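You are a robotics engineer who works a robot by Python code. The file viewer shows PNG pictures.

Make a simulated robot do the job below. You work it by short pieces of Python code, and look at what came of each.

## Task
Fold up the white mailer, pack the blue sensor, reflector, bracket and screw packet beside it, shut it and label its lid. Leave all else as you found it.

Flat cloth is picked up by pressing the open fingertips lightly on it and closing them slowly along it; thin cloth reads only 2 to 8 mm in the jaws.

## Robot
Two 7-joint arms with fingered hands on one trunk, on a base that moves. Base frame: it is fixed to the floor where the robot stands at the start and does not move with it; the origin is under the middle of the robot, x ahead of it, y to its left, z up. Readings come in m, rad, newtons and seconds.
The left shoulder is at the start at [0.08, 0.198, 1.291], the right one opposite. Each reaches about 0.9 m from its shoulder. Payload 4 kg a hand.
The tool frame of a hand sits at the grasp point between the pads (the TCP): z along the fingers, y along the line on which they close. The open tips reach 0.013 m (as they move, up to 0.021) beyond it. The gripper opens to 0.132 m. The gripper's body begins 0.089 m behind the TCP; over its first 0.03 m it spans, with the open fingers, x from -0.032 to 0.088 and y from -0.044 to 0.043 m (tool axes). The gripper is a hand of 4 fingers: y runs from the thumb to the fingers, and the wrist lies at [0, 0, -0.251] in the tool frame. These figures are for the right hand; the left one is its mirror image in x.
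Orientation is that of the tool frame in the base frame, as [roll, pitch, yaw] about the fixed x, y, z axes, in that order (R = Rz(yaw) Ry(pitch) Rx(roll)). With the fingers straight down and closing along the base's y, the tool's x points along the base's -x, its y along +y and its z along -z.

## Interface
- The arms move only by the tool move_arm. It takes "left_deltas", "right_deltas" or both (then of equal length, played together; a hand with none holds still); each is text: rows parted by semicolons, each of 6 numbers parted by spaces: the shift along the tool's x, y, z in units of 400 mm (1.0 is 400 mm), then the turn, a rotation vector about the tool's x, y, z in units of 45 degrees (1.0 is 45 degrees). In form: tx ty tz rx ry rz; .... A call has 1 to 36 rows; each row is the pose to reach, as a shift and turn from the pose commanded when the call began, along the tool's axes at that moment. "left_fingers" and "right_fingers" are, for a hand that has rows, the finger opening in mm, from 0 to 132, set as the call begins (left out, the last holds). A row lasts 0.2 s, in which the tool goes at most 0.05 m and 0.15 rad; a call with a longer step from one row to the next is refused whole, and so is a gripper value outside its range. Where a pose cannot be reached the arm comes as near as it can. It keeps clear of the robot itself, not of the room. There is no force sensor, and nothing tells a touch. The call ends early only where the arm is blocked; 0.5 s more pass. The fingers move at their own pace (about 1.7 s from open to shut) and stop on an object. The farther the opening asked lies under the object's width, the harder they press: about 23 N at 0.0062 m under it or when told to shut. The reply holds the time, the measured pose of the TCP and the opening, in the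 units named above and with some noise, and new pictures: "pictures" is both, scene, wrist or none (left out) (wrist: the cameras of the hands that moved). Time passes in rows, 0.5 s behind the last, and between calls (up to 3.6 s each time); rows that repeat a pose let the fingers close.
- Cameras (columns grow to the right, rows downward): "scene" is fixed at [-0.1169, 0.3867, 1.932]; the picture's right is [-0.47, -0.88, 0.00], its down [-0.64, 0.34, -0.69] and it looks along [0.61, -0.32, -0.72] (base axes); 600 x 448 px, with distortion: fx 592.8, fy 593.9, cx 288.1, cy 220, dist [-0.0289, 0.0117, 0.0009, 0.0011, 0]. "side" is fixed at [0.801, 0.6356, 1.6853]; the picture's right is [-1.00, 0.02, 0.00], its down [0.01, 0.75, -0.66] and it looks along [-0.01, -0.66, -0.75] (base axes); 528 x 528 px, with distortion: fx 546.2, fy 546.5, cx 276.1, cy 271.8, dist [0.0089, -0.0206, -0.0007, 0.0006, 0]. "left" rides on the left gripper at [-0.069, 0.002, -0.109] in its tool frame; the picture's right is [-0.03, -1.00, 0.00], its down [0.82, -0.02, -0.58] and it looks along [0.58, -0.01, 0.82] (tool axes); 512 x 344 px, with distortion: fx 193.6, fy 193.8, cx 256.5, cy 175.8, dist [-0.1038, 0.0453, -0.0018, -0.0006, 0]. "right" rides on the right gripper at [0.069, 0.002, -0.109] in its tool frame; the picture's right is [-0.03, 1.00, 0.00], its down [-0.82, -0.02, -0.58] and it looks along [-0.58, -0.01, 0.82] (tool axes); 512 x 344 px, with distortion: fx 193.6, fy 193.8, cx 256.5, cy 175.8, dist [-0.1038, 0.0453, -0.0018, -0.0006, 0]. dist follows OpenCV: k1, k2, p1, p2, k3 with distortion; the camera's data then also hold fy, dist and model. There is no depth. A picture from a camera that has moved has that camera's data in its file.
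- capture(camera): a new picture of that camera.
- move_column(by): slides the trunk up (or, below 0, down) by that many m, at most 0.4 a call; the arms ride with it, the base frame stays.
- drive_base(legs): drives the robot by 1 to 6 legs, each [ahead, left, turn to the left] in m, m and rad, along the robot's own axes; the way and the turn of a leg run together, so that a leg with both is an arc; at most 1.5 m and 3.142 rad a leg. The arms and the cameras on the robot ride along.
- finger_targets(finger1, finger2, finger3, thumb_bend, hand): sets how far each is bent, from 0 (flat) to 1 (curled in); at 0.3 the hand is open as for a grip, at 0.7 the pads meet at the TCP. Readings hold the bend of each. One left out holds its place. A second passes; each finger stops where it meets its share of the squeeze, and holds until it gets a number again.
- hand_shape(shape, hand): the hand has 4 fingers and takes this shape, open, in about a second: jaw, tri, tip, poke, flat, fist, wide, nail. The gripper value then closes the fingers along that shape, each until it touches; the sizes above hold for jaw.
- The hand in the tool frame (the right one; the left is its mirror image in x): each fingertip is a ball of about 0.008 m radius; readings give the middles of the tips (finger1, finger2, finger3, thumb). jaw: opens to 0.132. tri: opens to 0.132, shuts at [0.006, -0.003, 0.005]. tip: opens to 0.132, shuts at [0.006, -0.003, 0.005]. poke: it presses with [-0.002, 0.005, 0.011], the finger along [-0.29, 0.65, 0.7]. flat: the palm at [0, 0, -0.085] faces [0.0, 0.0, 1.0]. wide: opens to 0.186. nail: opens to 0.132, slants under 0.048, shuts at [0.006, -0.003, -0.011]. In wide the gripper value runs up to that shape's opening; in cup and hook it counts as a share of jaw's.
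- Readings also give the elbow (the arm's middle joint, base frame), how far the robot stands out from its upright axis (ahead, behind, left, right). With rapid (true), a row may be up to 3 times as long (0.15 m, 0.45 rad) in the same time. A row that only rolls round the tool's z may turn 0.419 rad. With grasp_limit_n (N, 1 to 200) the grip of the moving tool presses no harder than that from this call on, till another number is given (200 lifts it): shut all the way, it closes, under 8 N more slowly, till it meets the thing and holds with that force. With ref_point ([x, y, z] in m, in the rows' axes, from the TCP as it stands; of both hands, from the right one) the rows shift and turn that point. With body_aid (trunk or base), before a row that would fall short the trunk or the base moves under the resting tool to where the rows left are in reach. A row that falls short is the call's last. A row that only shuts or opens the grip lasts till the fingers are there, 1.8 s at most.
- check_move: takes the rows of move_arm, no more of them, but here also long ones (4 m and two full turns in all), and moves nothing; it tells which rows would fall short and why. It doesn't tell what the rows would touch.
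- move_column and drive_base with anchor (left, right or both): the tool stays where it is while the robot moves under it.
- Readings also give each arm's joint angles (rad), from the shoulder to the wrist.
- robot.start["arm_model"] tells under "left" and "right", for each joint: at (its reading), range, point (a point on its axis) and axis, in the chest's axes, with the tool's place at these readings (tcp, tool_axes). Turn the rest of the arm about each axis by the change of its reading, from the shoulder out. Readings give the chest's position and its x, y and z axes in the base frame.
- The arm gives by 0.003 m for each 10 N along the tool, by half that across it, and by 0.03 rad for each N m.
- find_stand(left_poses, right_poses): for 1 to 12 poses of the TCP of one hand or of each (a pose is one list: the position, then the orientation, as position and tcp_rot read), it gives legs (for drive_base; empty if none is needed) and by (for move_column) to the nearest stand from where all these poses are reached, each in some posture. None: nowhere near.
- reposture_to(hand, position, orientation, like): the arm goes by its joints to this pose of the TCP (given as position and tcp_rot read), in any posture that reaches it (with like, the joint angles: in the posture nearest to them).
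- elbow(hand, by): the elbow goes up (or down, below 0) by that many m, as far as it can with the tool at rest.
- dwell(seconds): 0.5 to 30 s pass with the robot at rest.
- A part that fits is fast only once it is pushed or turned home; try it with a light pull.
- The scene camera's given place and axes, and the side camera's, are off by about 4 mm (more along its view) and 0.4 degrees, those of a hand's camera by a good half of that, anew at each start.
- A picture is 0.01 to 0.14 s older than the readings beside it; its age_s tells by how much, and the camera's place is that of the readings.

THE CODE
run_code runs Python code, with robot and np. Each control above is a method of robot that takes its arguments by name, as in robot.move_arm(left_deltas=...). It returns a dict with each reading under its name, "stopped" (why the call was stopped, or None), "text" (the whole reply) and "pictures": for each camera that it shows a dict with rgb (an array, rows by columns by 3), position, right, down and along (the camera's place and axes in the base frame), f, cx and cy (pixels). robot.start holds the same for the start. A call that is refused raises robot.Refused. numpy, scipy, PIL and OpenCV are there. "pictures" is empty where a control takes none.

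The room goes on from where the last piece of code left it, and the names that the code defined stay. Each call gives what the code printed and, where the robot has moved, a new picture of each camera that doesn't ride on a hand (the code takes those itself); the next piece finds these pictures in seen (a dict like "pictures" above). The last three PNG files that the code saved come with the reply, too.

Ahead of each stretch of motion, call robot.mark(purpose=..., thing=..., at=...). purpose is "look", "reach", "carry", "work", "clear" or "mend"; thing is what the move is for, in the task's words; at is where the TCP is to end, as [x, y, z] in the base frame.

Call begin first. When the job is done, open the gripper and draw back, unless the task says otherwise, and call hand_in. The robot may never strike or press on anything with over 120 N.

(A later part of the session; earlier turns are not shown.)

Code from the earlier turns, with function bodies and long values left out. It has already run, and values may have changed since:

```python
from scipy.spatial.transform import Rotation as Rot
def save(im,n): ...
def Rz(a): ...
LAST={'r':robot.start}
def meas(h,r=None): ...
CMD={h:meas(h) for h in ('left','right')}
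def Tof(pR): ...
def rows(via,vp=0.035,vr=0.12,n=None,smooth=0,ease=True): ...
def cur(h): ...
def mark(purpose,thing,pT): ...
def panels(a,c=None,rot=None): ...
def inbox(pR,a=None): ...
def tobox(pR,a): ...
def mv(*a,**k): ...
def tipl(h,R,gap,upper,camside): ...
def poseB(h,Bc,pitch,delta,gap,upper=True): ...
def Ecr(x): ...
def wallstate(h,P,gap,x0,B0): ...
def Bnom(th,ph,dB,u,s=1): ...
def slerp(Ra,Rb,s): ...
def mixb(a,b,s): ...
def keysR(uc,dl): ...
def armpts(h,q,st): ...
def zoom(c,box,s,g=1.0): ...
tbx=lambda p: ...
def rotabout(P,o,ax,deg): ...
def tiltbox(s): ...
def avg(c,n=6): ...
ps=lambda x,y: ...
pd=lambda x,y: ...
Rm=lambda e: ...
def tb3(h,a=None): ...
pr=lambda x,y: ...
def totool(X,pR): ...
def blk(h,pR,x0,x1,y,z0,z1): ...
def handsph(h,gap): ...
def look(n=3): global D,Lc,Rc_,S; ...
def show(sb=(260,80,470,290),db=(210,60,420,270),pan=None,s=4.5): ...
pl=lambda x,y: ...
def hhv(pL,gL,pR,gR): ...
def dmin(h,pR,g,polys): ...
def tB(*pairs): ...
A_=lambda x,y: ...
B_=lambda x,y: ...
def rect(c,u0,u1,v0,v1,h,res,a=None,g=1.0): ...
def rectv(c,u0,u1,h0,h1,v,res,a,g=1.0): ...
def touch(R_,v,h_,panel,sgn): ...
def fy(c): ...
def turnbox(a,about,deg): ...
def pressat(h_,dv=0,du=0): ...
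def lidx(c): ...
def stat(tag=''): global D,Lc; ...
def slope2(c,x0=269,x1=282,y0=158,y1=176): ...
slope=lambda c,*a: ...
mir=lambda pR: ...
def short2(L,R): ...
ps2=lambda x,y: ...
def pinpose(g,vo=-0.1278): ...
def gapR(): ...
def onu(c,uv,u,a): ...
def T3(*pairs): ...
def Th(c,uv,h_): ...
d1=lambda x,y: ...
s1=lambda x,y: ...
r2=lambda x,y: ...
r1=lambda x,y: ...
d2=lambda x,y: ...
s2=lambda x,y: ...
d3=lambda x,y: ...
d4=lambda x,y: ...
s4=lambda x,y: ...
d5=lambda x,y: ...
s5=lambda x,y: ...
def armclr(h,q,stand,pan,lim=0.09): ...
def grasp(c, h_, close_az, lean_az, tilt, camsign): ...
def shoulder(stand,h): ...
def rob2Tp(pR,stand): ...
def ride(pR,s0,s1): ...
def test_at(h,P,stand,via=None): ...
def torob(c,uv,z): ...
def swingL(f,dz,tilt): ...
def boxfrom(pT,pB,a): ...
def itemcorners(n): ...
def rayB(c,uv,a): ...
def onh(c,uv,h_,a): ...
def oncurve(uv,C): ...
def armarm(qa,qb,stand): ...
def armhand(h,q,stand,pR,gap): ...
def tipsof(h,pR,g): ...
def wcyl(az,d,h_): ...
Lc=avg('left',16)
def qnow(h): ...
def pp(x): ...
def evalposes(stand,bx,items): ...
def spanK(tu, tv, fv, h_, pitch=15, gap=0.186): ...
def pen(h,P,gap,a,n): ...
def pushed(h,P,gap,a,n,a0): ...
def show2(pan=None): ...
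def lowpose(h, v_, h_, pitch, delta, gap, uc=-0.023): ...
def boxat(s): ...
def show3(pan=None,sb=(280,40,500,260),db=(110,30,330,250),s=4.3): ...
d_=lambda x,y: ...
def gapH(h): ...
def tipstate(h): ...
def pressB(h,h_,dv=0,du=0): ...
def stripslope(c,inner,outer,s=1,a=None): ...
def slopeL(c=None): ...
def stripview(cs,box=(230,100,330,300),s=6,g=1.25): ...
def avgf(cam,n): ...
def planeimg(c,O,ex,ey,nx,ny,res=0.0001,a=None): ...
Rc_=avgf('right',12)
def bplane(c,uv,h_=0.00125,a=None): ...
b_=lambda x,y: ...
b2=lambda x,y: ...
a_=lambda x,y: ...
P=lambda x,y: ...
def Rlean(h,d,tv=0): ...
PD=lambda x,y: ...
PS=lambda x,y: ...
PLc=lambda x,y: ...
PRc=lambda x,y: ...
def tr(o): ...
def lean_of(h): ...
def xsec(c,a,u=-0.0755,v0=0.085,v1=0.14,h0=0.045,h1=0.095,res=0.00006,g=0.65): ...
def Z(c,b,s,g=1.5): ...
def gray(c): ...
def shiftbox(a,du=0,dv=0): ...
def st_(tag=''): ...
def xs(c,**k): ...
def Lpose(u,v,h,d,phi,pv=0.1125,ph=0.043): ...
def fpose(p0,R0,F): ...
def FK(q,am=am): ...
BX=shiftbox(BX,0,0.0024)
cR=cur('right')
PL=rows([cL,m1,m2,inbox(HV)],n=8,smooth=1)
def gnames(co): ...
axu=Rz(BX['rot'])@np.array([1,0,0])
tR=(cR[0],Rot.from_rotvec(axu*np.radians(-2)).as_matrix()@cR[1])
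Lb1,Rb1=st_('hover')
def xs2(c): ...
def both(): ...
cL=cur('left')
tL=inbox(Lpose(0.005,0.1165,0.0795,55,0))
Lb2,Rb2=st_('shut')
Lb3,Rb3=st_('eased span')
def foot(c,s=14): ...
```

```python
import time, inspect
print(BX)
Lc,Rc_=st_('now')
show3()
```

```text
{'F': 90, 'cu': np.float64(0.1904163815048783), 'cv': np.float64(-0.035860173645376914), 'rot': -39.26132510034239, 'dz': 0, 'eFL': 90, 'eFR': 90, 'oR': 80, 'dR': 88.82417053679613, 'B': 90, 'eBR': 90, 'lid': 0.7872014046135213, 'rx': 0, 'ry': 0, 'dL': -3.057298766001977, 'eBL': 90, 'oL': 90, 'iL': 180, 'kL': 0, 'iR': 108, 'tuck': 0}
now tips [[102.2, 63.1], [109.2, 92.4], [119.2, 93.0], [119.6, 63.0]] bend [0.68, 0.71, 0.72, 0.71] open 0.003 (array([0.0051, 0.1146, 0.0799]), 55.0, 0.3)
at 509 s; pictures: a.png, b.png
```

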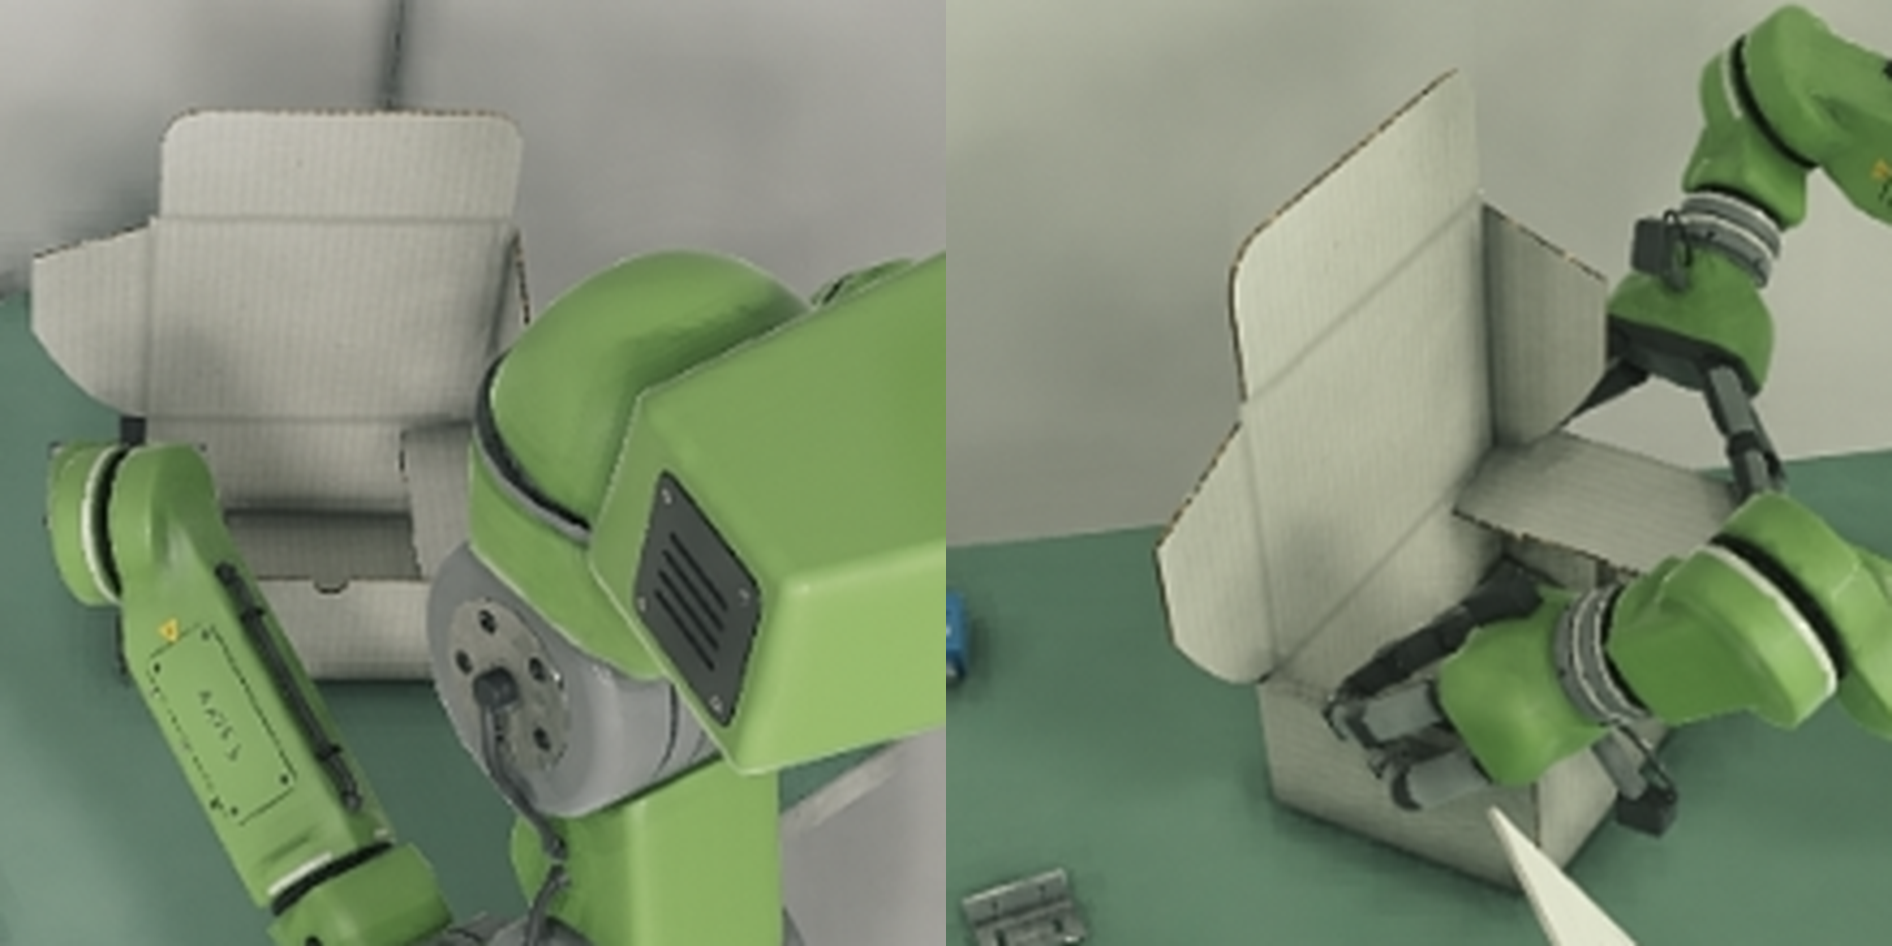

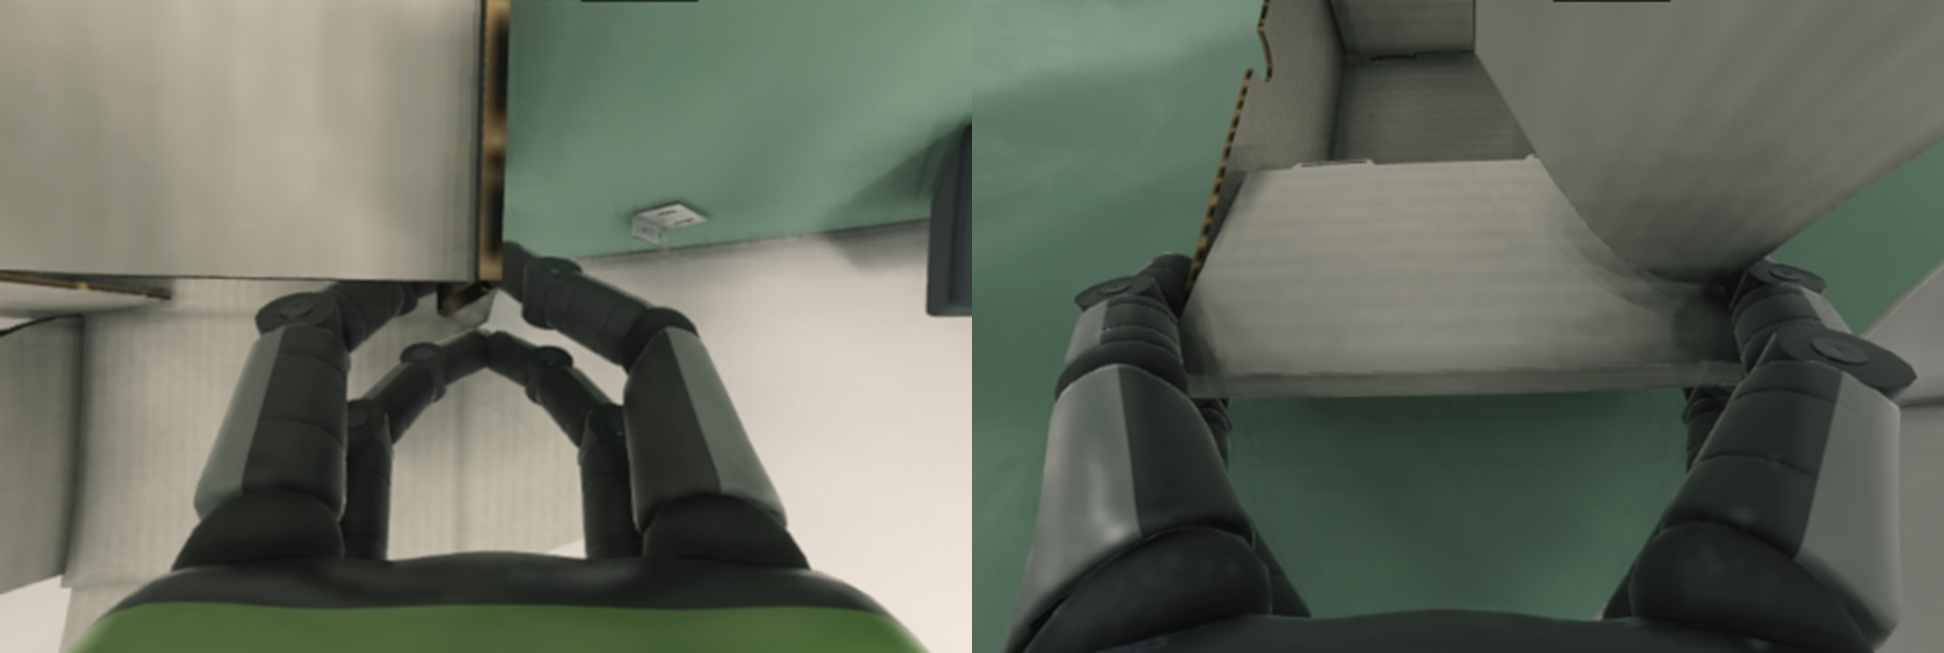

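```python
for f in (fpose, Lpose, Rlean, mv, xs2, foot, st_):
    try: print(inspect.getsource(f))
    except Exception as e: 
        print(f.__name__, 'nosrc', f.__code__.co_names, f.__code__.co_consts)
r=xs2(Lc); print(type(r)); r=foot(Rc_); print(type(r))
```

```text
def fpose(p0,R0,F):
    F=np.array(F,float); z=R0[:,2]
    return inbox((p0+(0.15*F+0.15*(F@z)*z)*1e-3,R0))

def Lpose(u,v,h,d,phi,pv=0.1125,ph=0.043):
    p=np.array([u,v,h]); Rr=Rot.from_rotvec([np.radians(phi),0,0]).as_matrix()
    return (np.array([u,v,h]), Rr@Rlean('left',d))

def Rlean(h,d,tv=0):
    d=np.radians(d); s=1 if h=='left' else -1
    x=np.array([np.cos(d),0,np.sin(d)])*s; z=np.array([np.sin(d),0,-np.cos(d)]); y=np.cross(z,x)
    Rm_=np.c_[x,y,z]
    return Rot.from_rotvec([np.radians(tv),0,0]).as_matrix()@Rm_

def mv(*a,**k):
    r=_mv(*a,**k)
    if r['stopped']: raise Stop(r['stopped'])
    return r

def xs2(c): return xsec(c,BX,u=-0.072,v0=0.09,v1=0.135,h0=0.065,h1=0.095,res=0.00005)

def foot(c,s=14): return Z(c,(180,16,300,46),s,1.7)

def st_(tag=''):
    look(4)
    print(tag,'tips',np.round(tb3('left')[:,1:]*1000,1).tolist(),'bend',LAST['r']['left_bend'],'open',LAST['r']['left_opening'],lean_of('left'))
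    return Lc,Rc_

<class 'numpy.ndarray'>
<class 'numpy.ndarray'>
at 509 s; pictures: none, as the robot has not moved
```

```python
a=xs2(Lc); b=foot(Rc_); print(a.shape,b.shape)
save(a,'a.png'); save(b,'b.png')
```

```text
(600, 901, 3) (420, 1680, 3)
at 509 s; pictures: a.png, b.png
```

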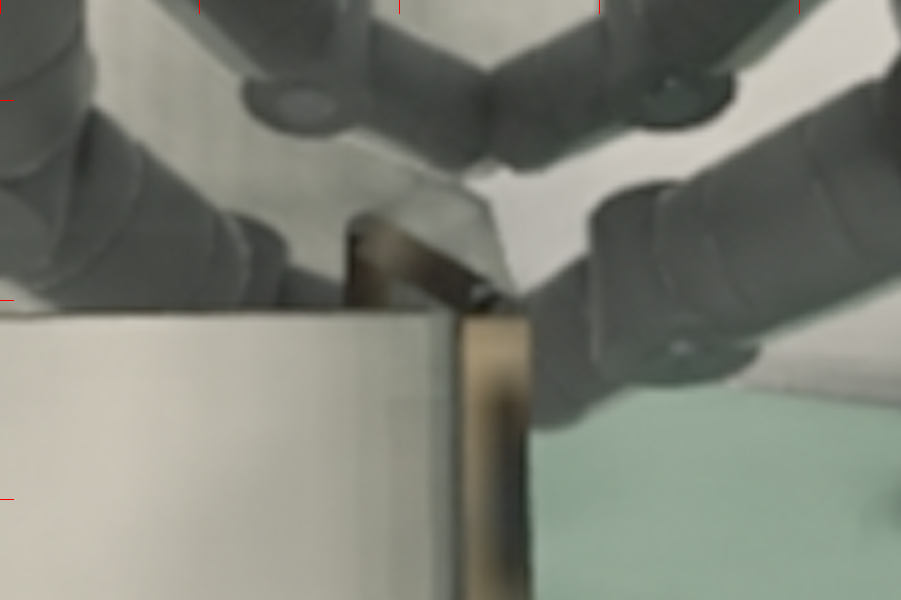

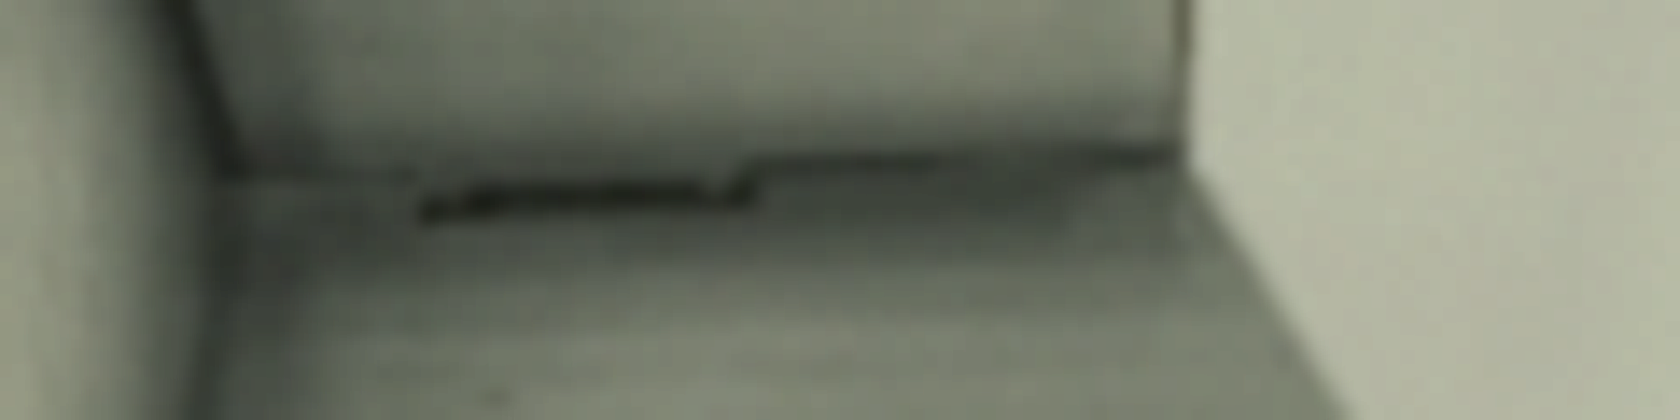

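```python
mark('work','white mailer: left inner wall into its slots',inbox(Lpose(0.005,0.1165,0.076,55,0))[0])
LAST['r']=robot.finger_targets(finger2=0.685,finger3=0.55,hand='left')
Lc,Rc_=st_('f2')
save(xs2(Lc),'a.png'); save(foot(Rc_),'b.png')
```

```text
f2 tips [[100.9, 62.9], [103.8, 91.6], [139.8, 92.3], [120.9, 62.9]] bend [0.67, 0.68, 0.6, 0.71] open 0.0049 (array([0.005 , 0.1145, 0.08  ]), 55.0, 0.3)
at 510 s; pictures: scene, side, a.png, b.png
```

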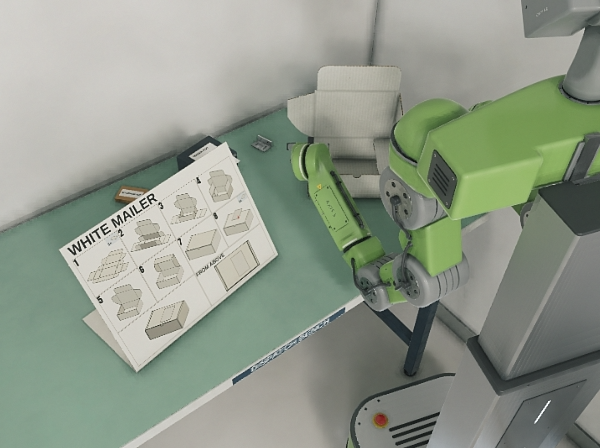

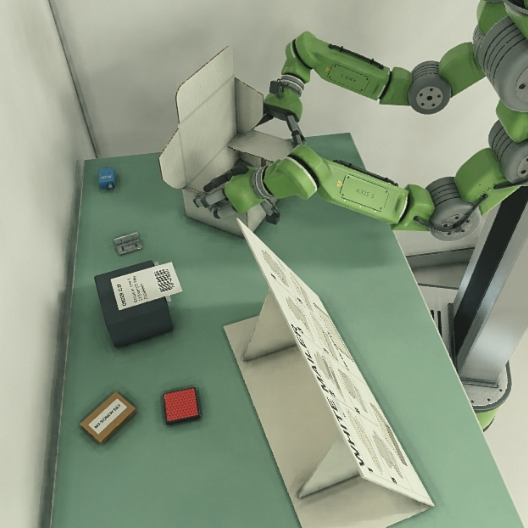

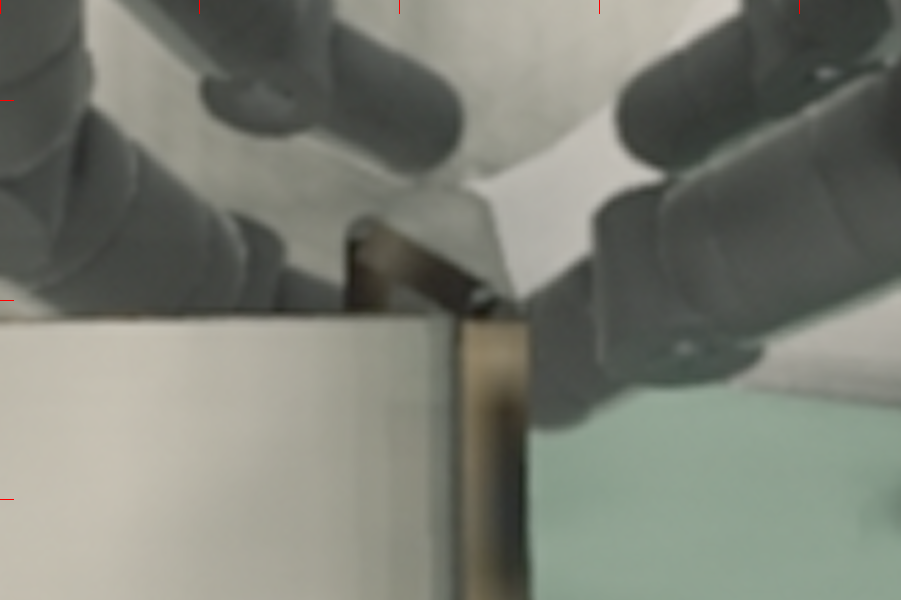

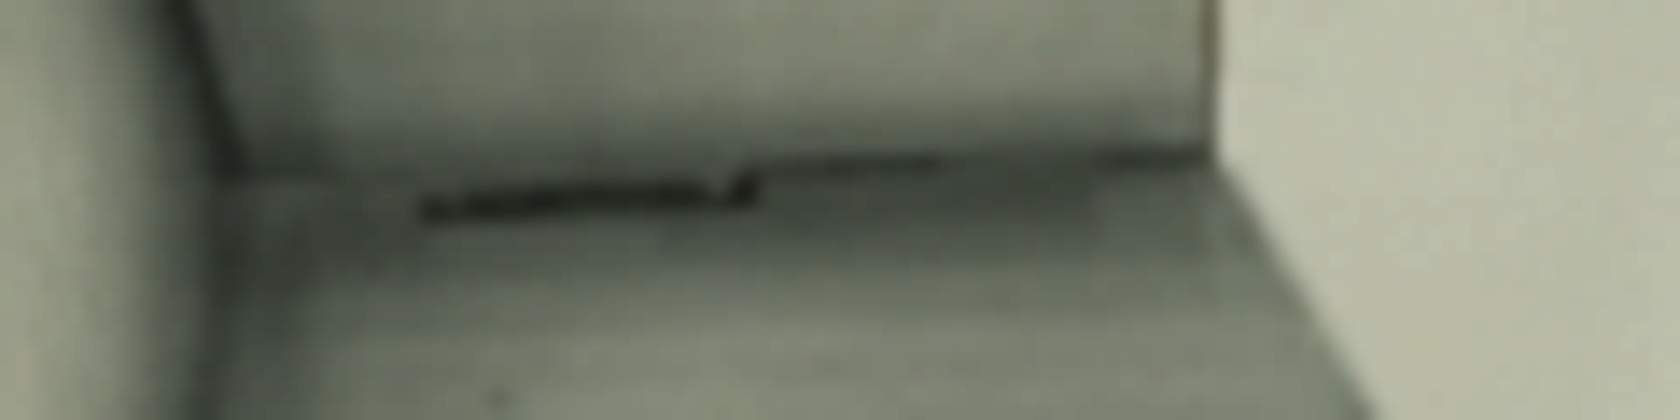

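```python
def force(h):
    pc,Rc0=tobox(Tof(CMD[h]),BX); pm,Rm0=tobox(Tof(meas(h)),BX)
    d=(pc-pm)*1000; z=Rm0[:,2]
    dz=d@z; F=(d-dz*z)/0.15+z*dz/0.3
    return np.round(F,0), np.round(np.degrees(Rot.from_matrix(Rc0@Rm0.T).as_rotvec()),1)
print(force('left'))
R55=Rlean('left',55)
P=fpose(np.array([0.005,0.1155,0.0745]),R55,(0,6,-45))
mv(L=rows([Tof(CMD['left']),P],n=3))
Lc,Rc_=st_('45'); print(force('left'))
save(xs2(Lc),'a.png'); save(foot(Rc_),'b.png')
```

```text
(array([-1., 13., -3.]), array([-0.4,  0. , -0.1]))
TEXT ["left joints allow a turn about the tool's z of: [1.222, -4.887]"]
rows 3 clock 511.3
left T [0.269  0.0491 0.0764] err mm [-1.4  0.  10.9] deg [ 0.  -0.6  0. ] open 0.0046 q [0.218, -0.323, 0.728, 1.621, 0.874, -1.391, -1.71]
45 tips [[102.7, 59.6], [104.8, 88.1], [140.8, 88.8], [122.0, 59.2]] bend [0.68, 0.68, 0.6, 0.7] open 0.0046 (array([0.007 , 0.1155, 0.0764]), 55.5, 0.3)
(array([-12.,   6., -59.]), array([-0.4,  0.5, -0. ]))
at 511 s; pictures: scene, side, a.png, b.png
```

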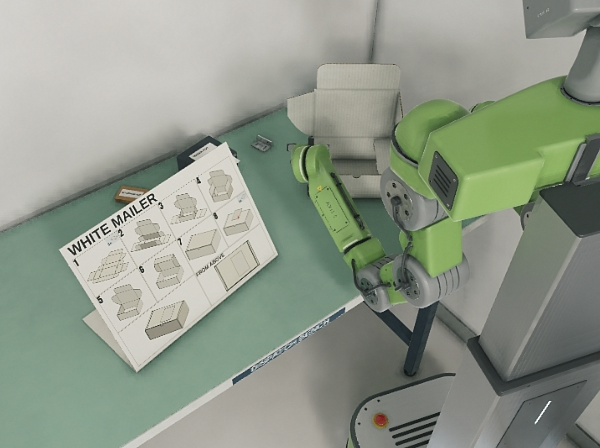

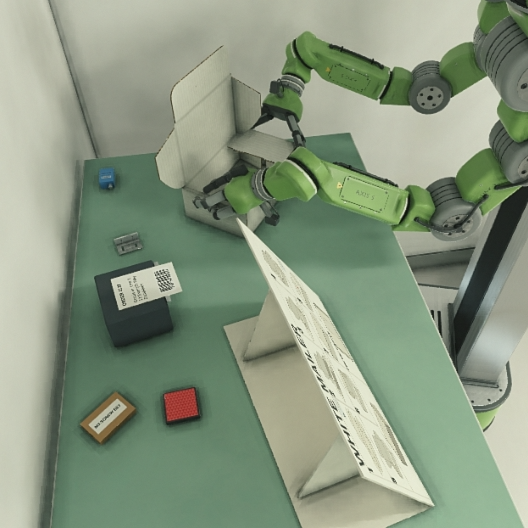

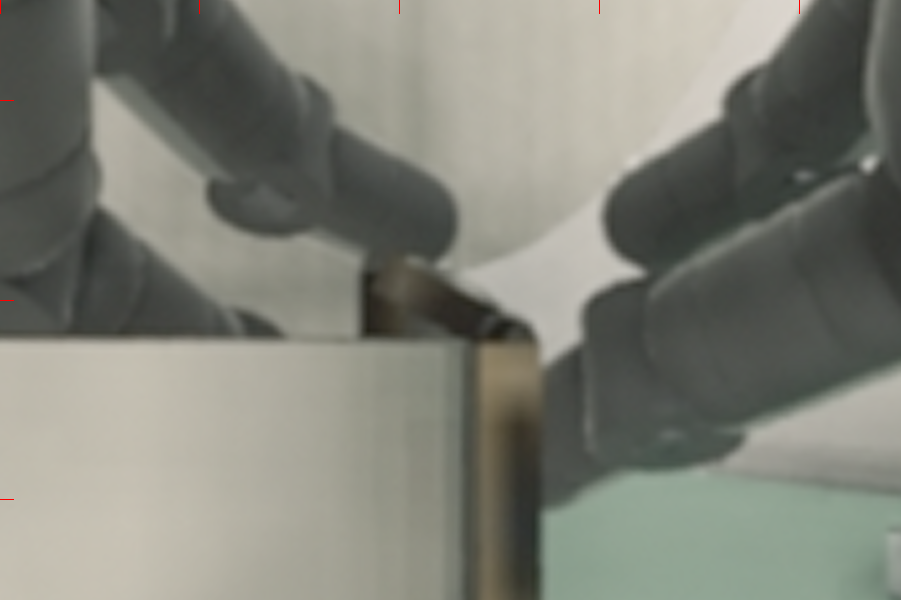

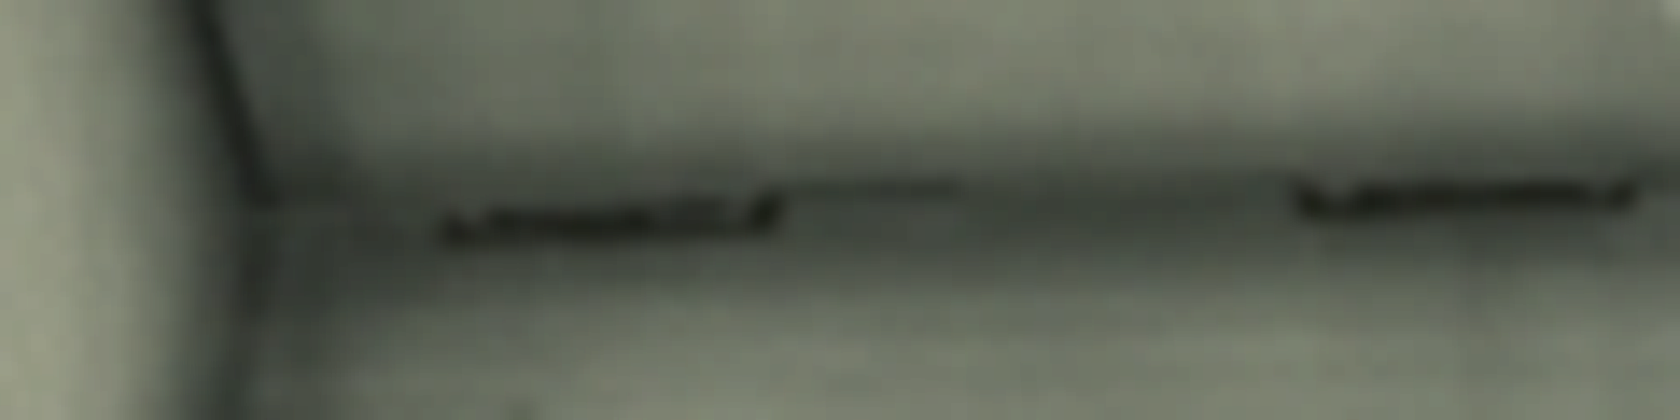

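```python
show3(panels(BX)) if False else show3()
print(force('right'), lean_of('right'), LAST['r']['right_opening'], tb3('right'))
save(Z(Rc_,(120,0,340,80),8,1.7),'c.png')
```

```text
(array([21.,  5.,  0.]), array([-0.1, -0.1,  0. ])) (array([-0.0012, -0.11  ,  0.0538]), -0.1, 55.1) 0.1646 [[ 0.0876 -0.1032  0.0705]
 [ 0.0872 -0.1245  0.0418]
 [-0.0903 -0.1238  0.042 ]
 [-0.0892 -0.1021  0.0718]]
at 511 s; pictures: a.png, b.png, c.png
```

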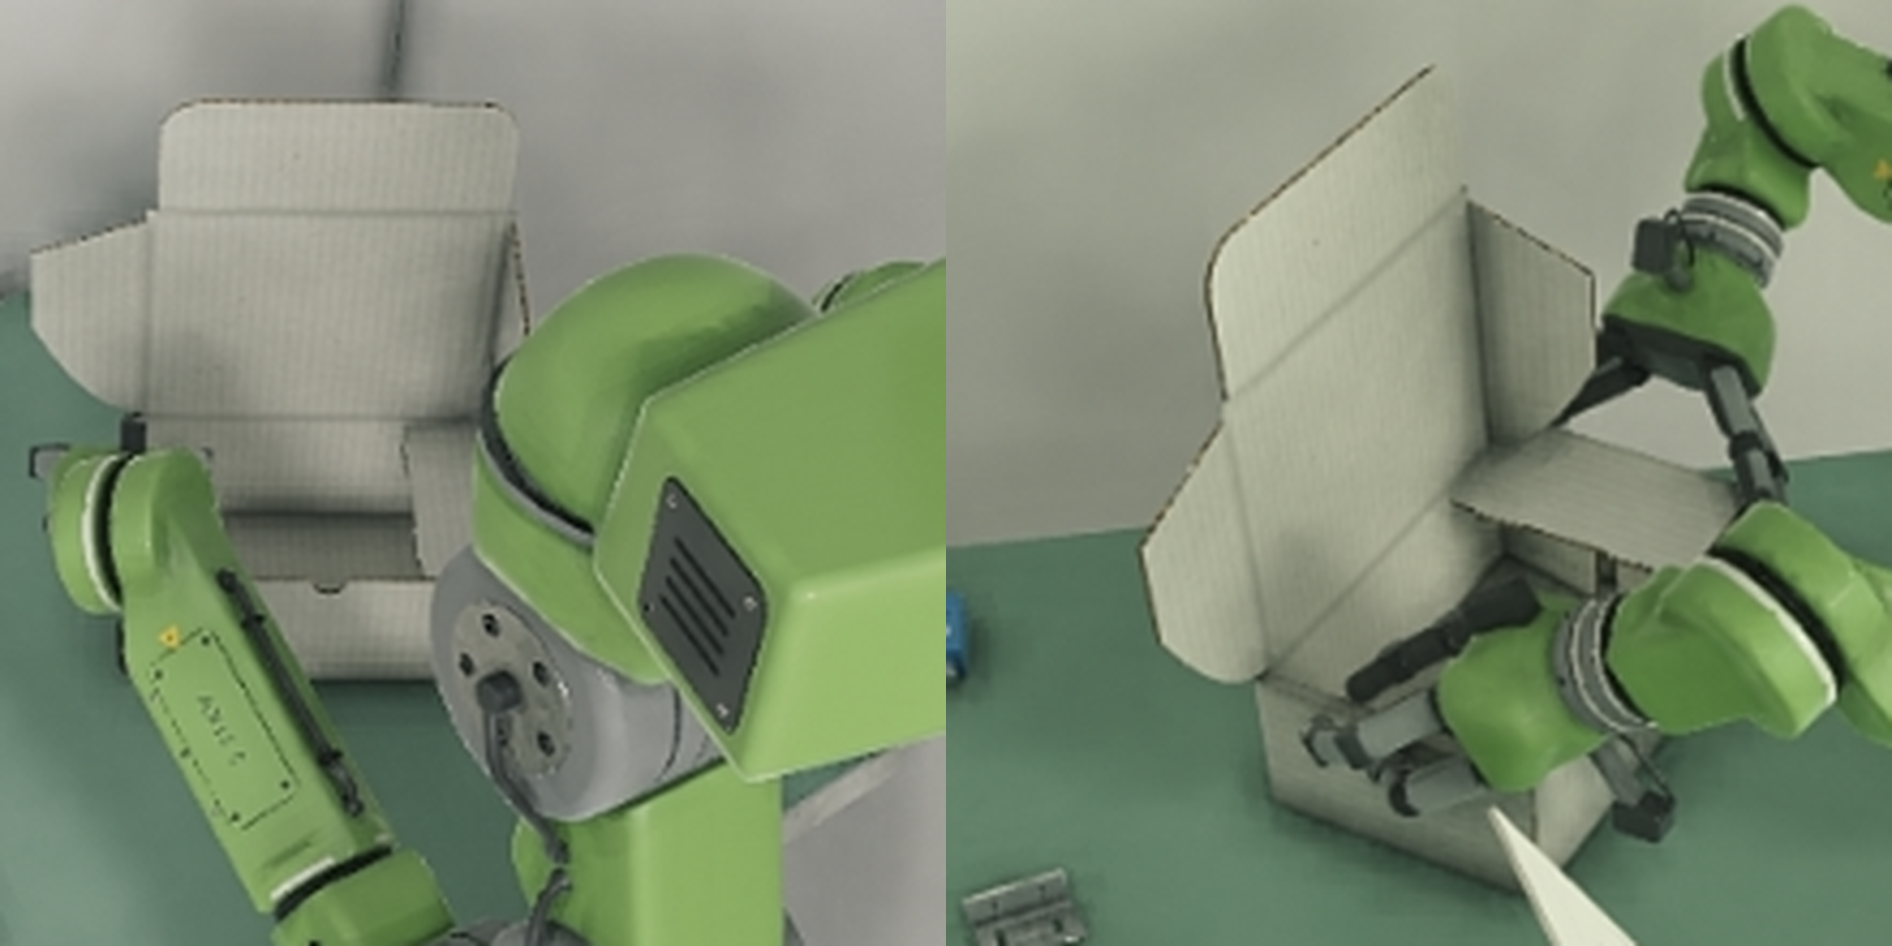

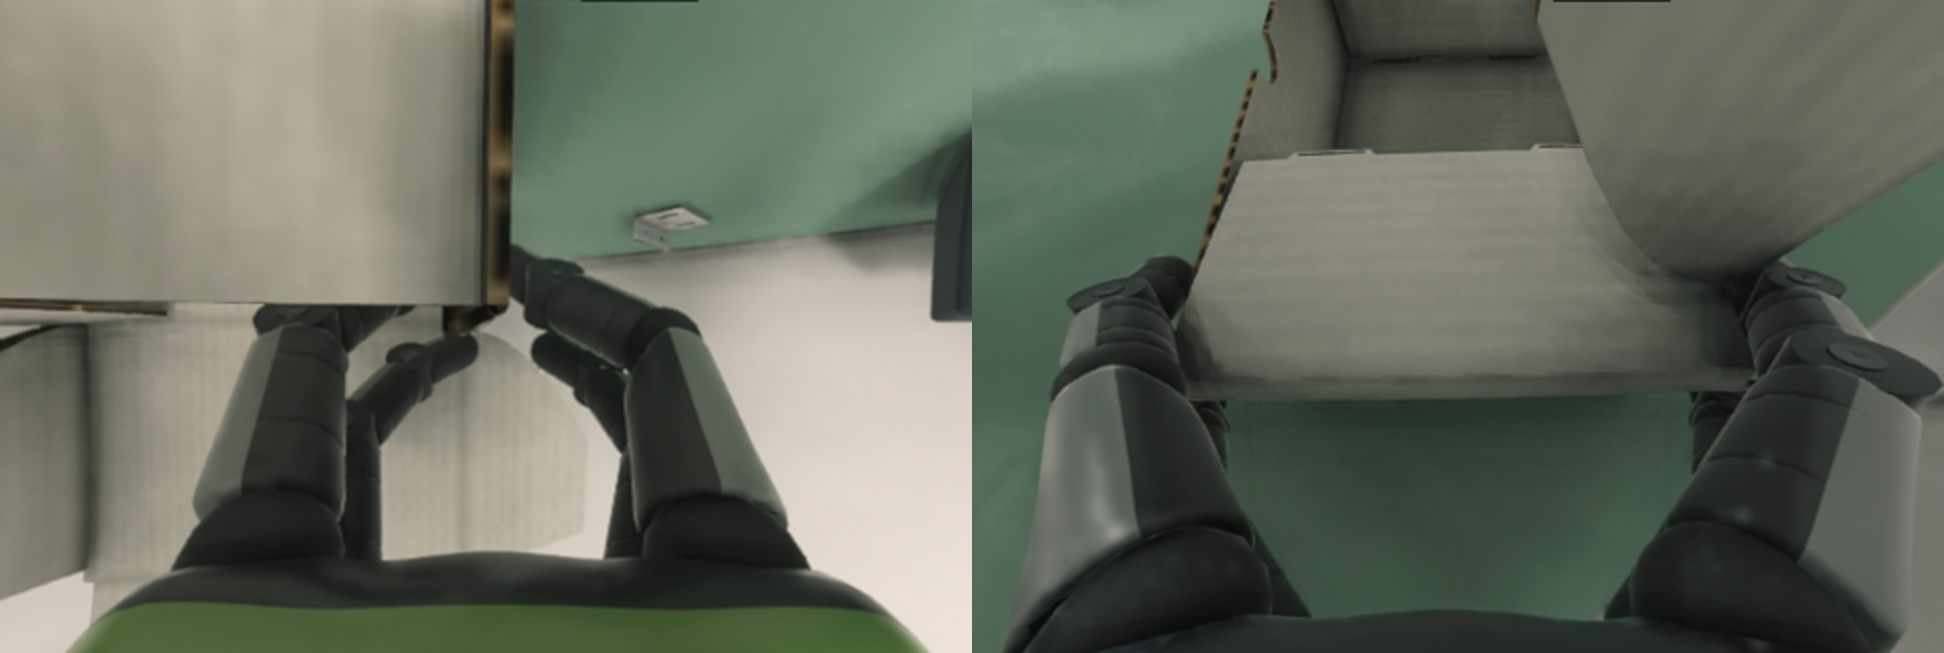

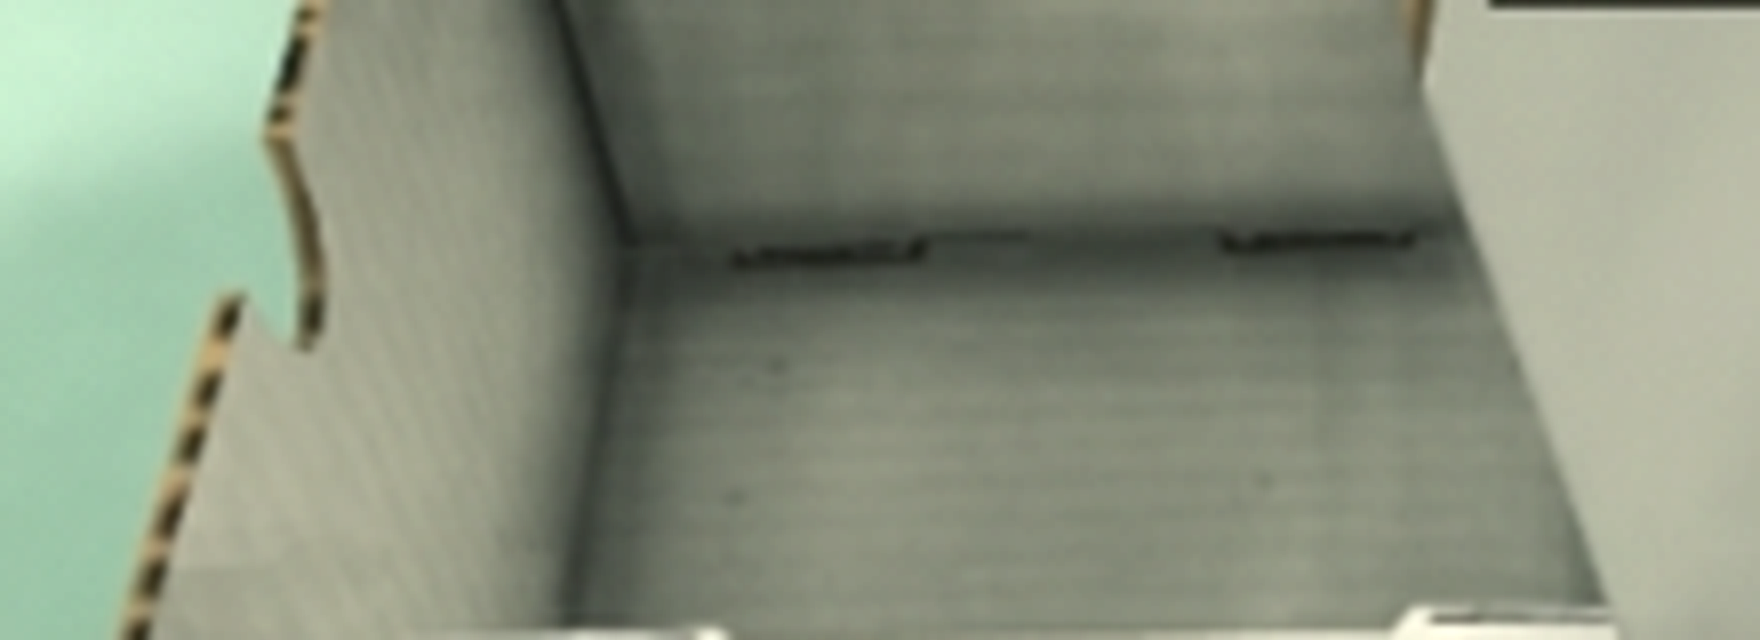

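```python
K45=(Lc,Rc_)
P=fpose(np.array([0.007,0.1155,0.0752]),R55,(0,12,-84))
mv(L=rows([Tof(CMD['left']),P],n=2))
Lc,Rc_=st_('85'); print(force('left'))
def foot2(c): return Z(c,(185,18,305,44),14,1.7)
save(xs2(Lc),'a.png'); save(np.vstack([foot2(K45[1]),foot2(Rc_)]),'b.png')
```

```text
TEXT ["left joints allow a turn about the tool's z of: [1.222, -4.887]"]
rows 2 clock 512.2
left T [0.272  0.0467 0.0716] err mm [-2.7 -0.1 13.1] deg [-0.1 -0.8 -0. ] open 0.0047 q [0.215, -0.307, 0.716, 1.604, 0.871, -1.372, -1.724]
85 tips [[102.8, 54.8], [103.5, 83.0], [146.9, 83.7], [122.0, 54.4]] bend [0.68, 0.67, 0.56, 0.7] open 0.0047 (array([0.0109, 0.1156, 0.0716]), 55.6, 0.2)
(array([-12.,  11., -71.]), array([-0.4,  0.6,  0. ]))
at 512 s; pictures: scene, side, a.png, b.png
```

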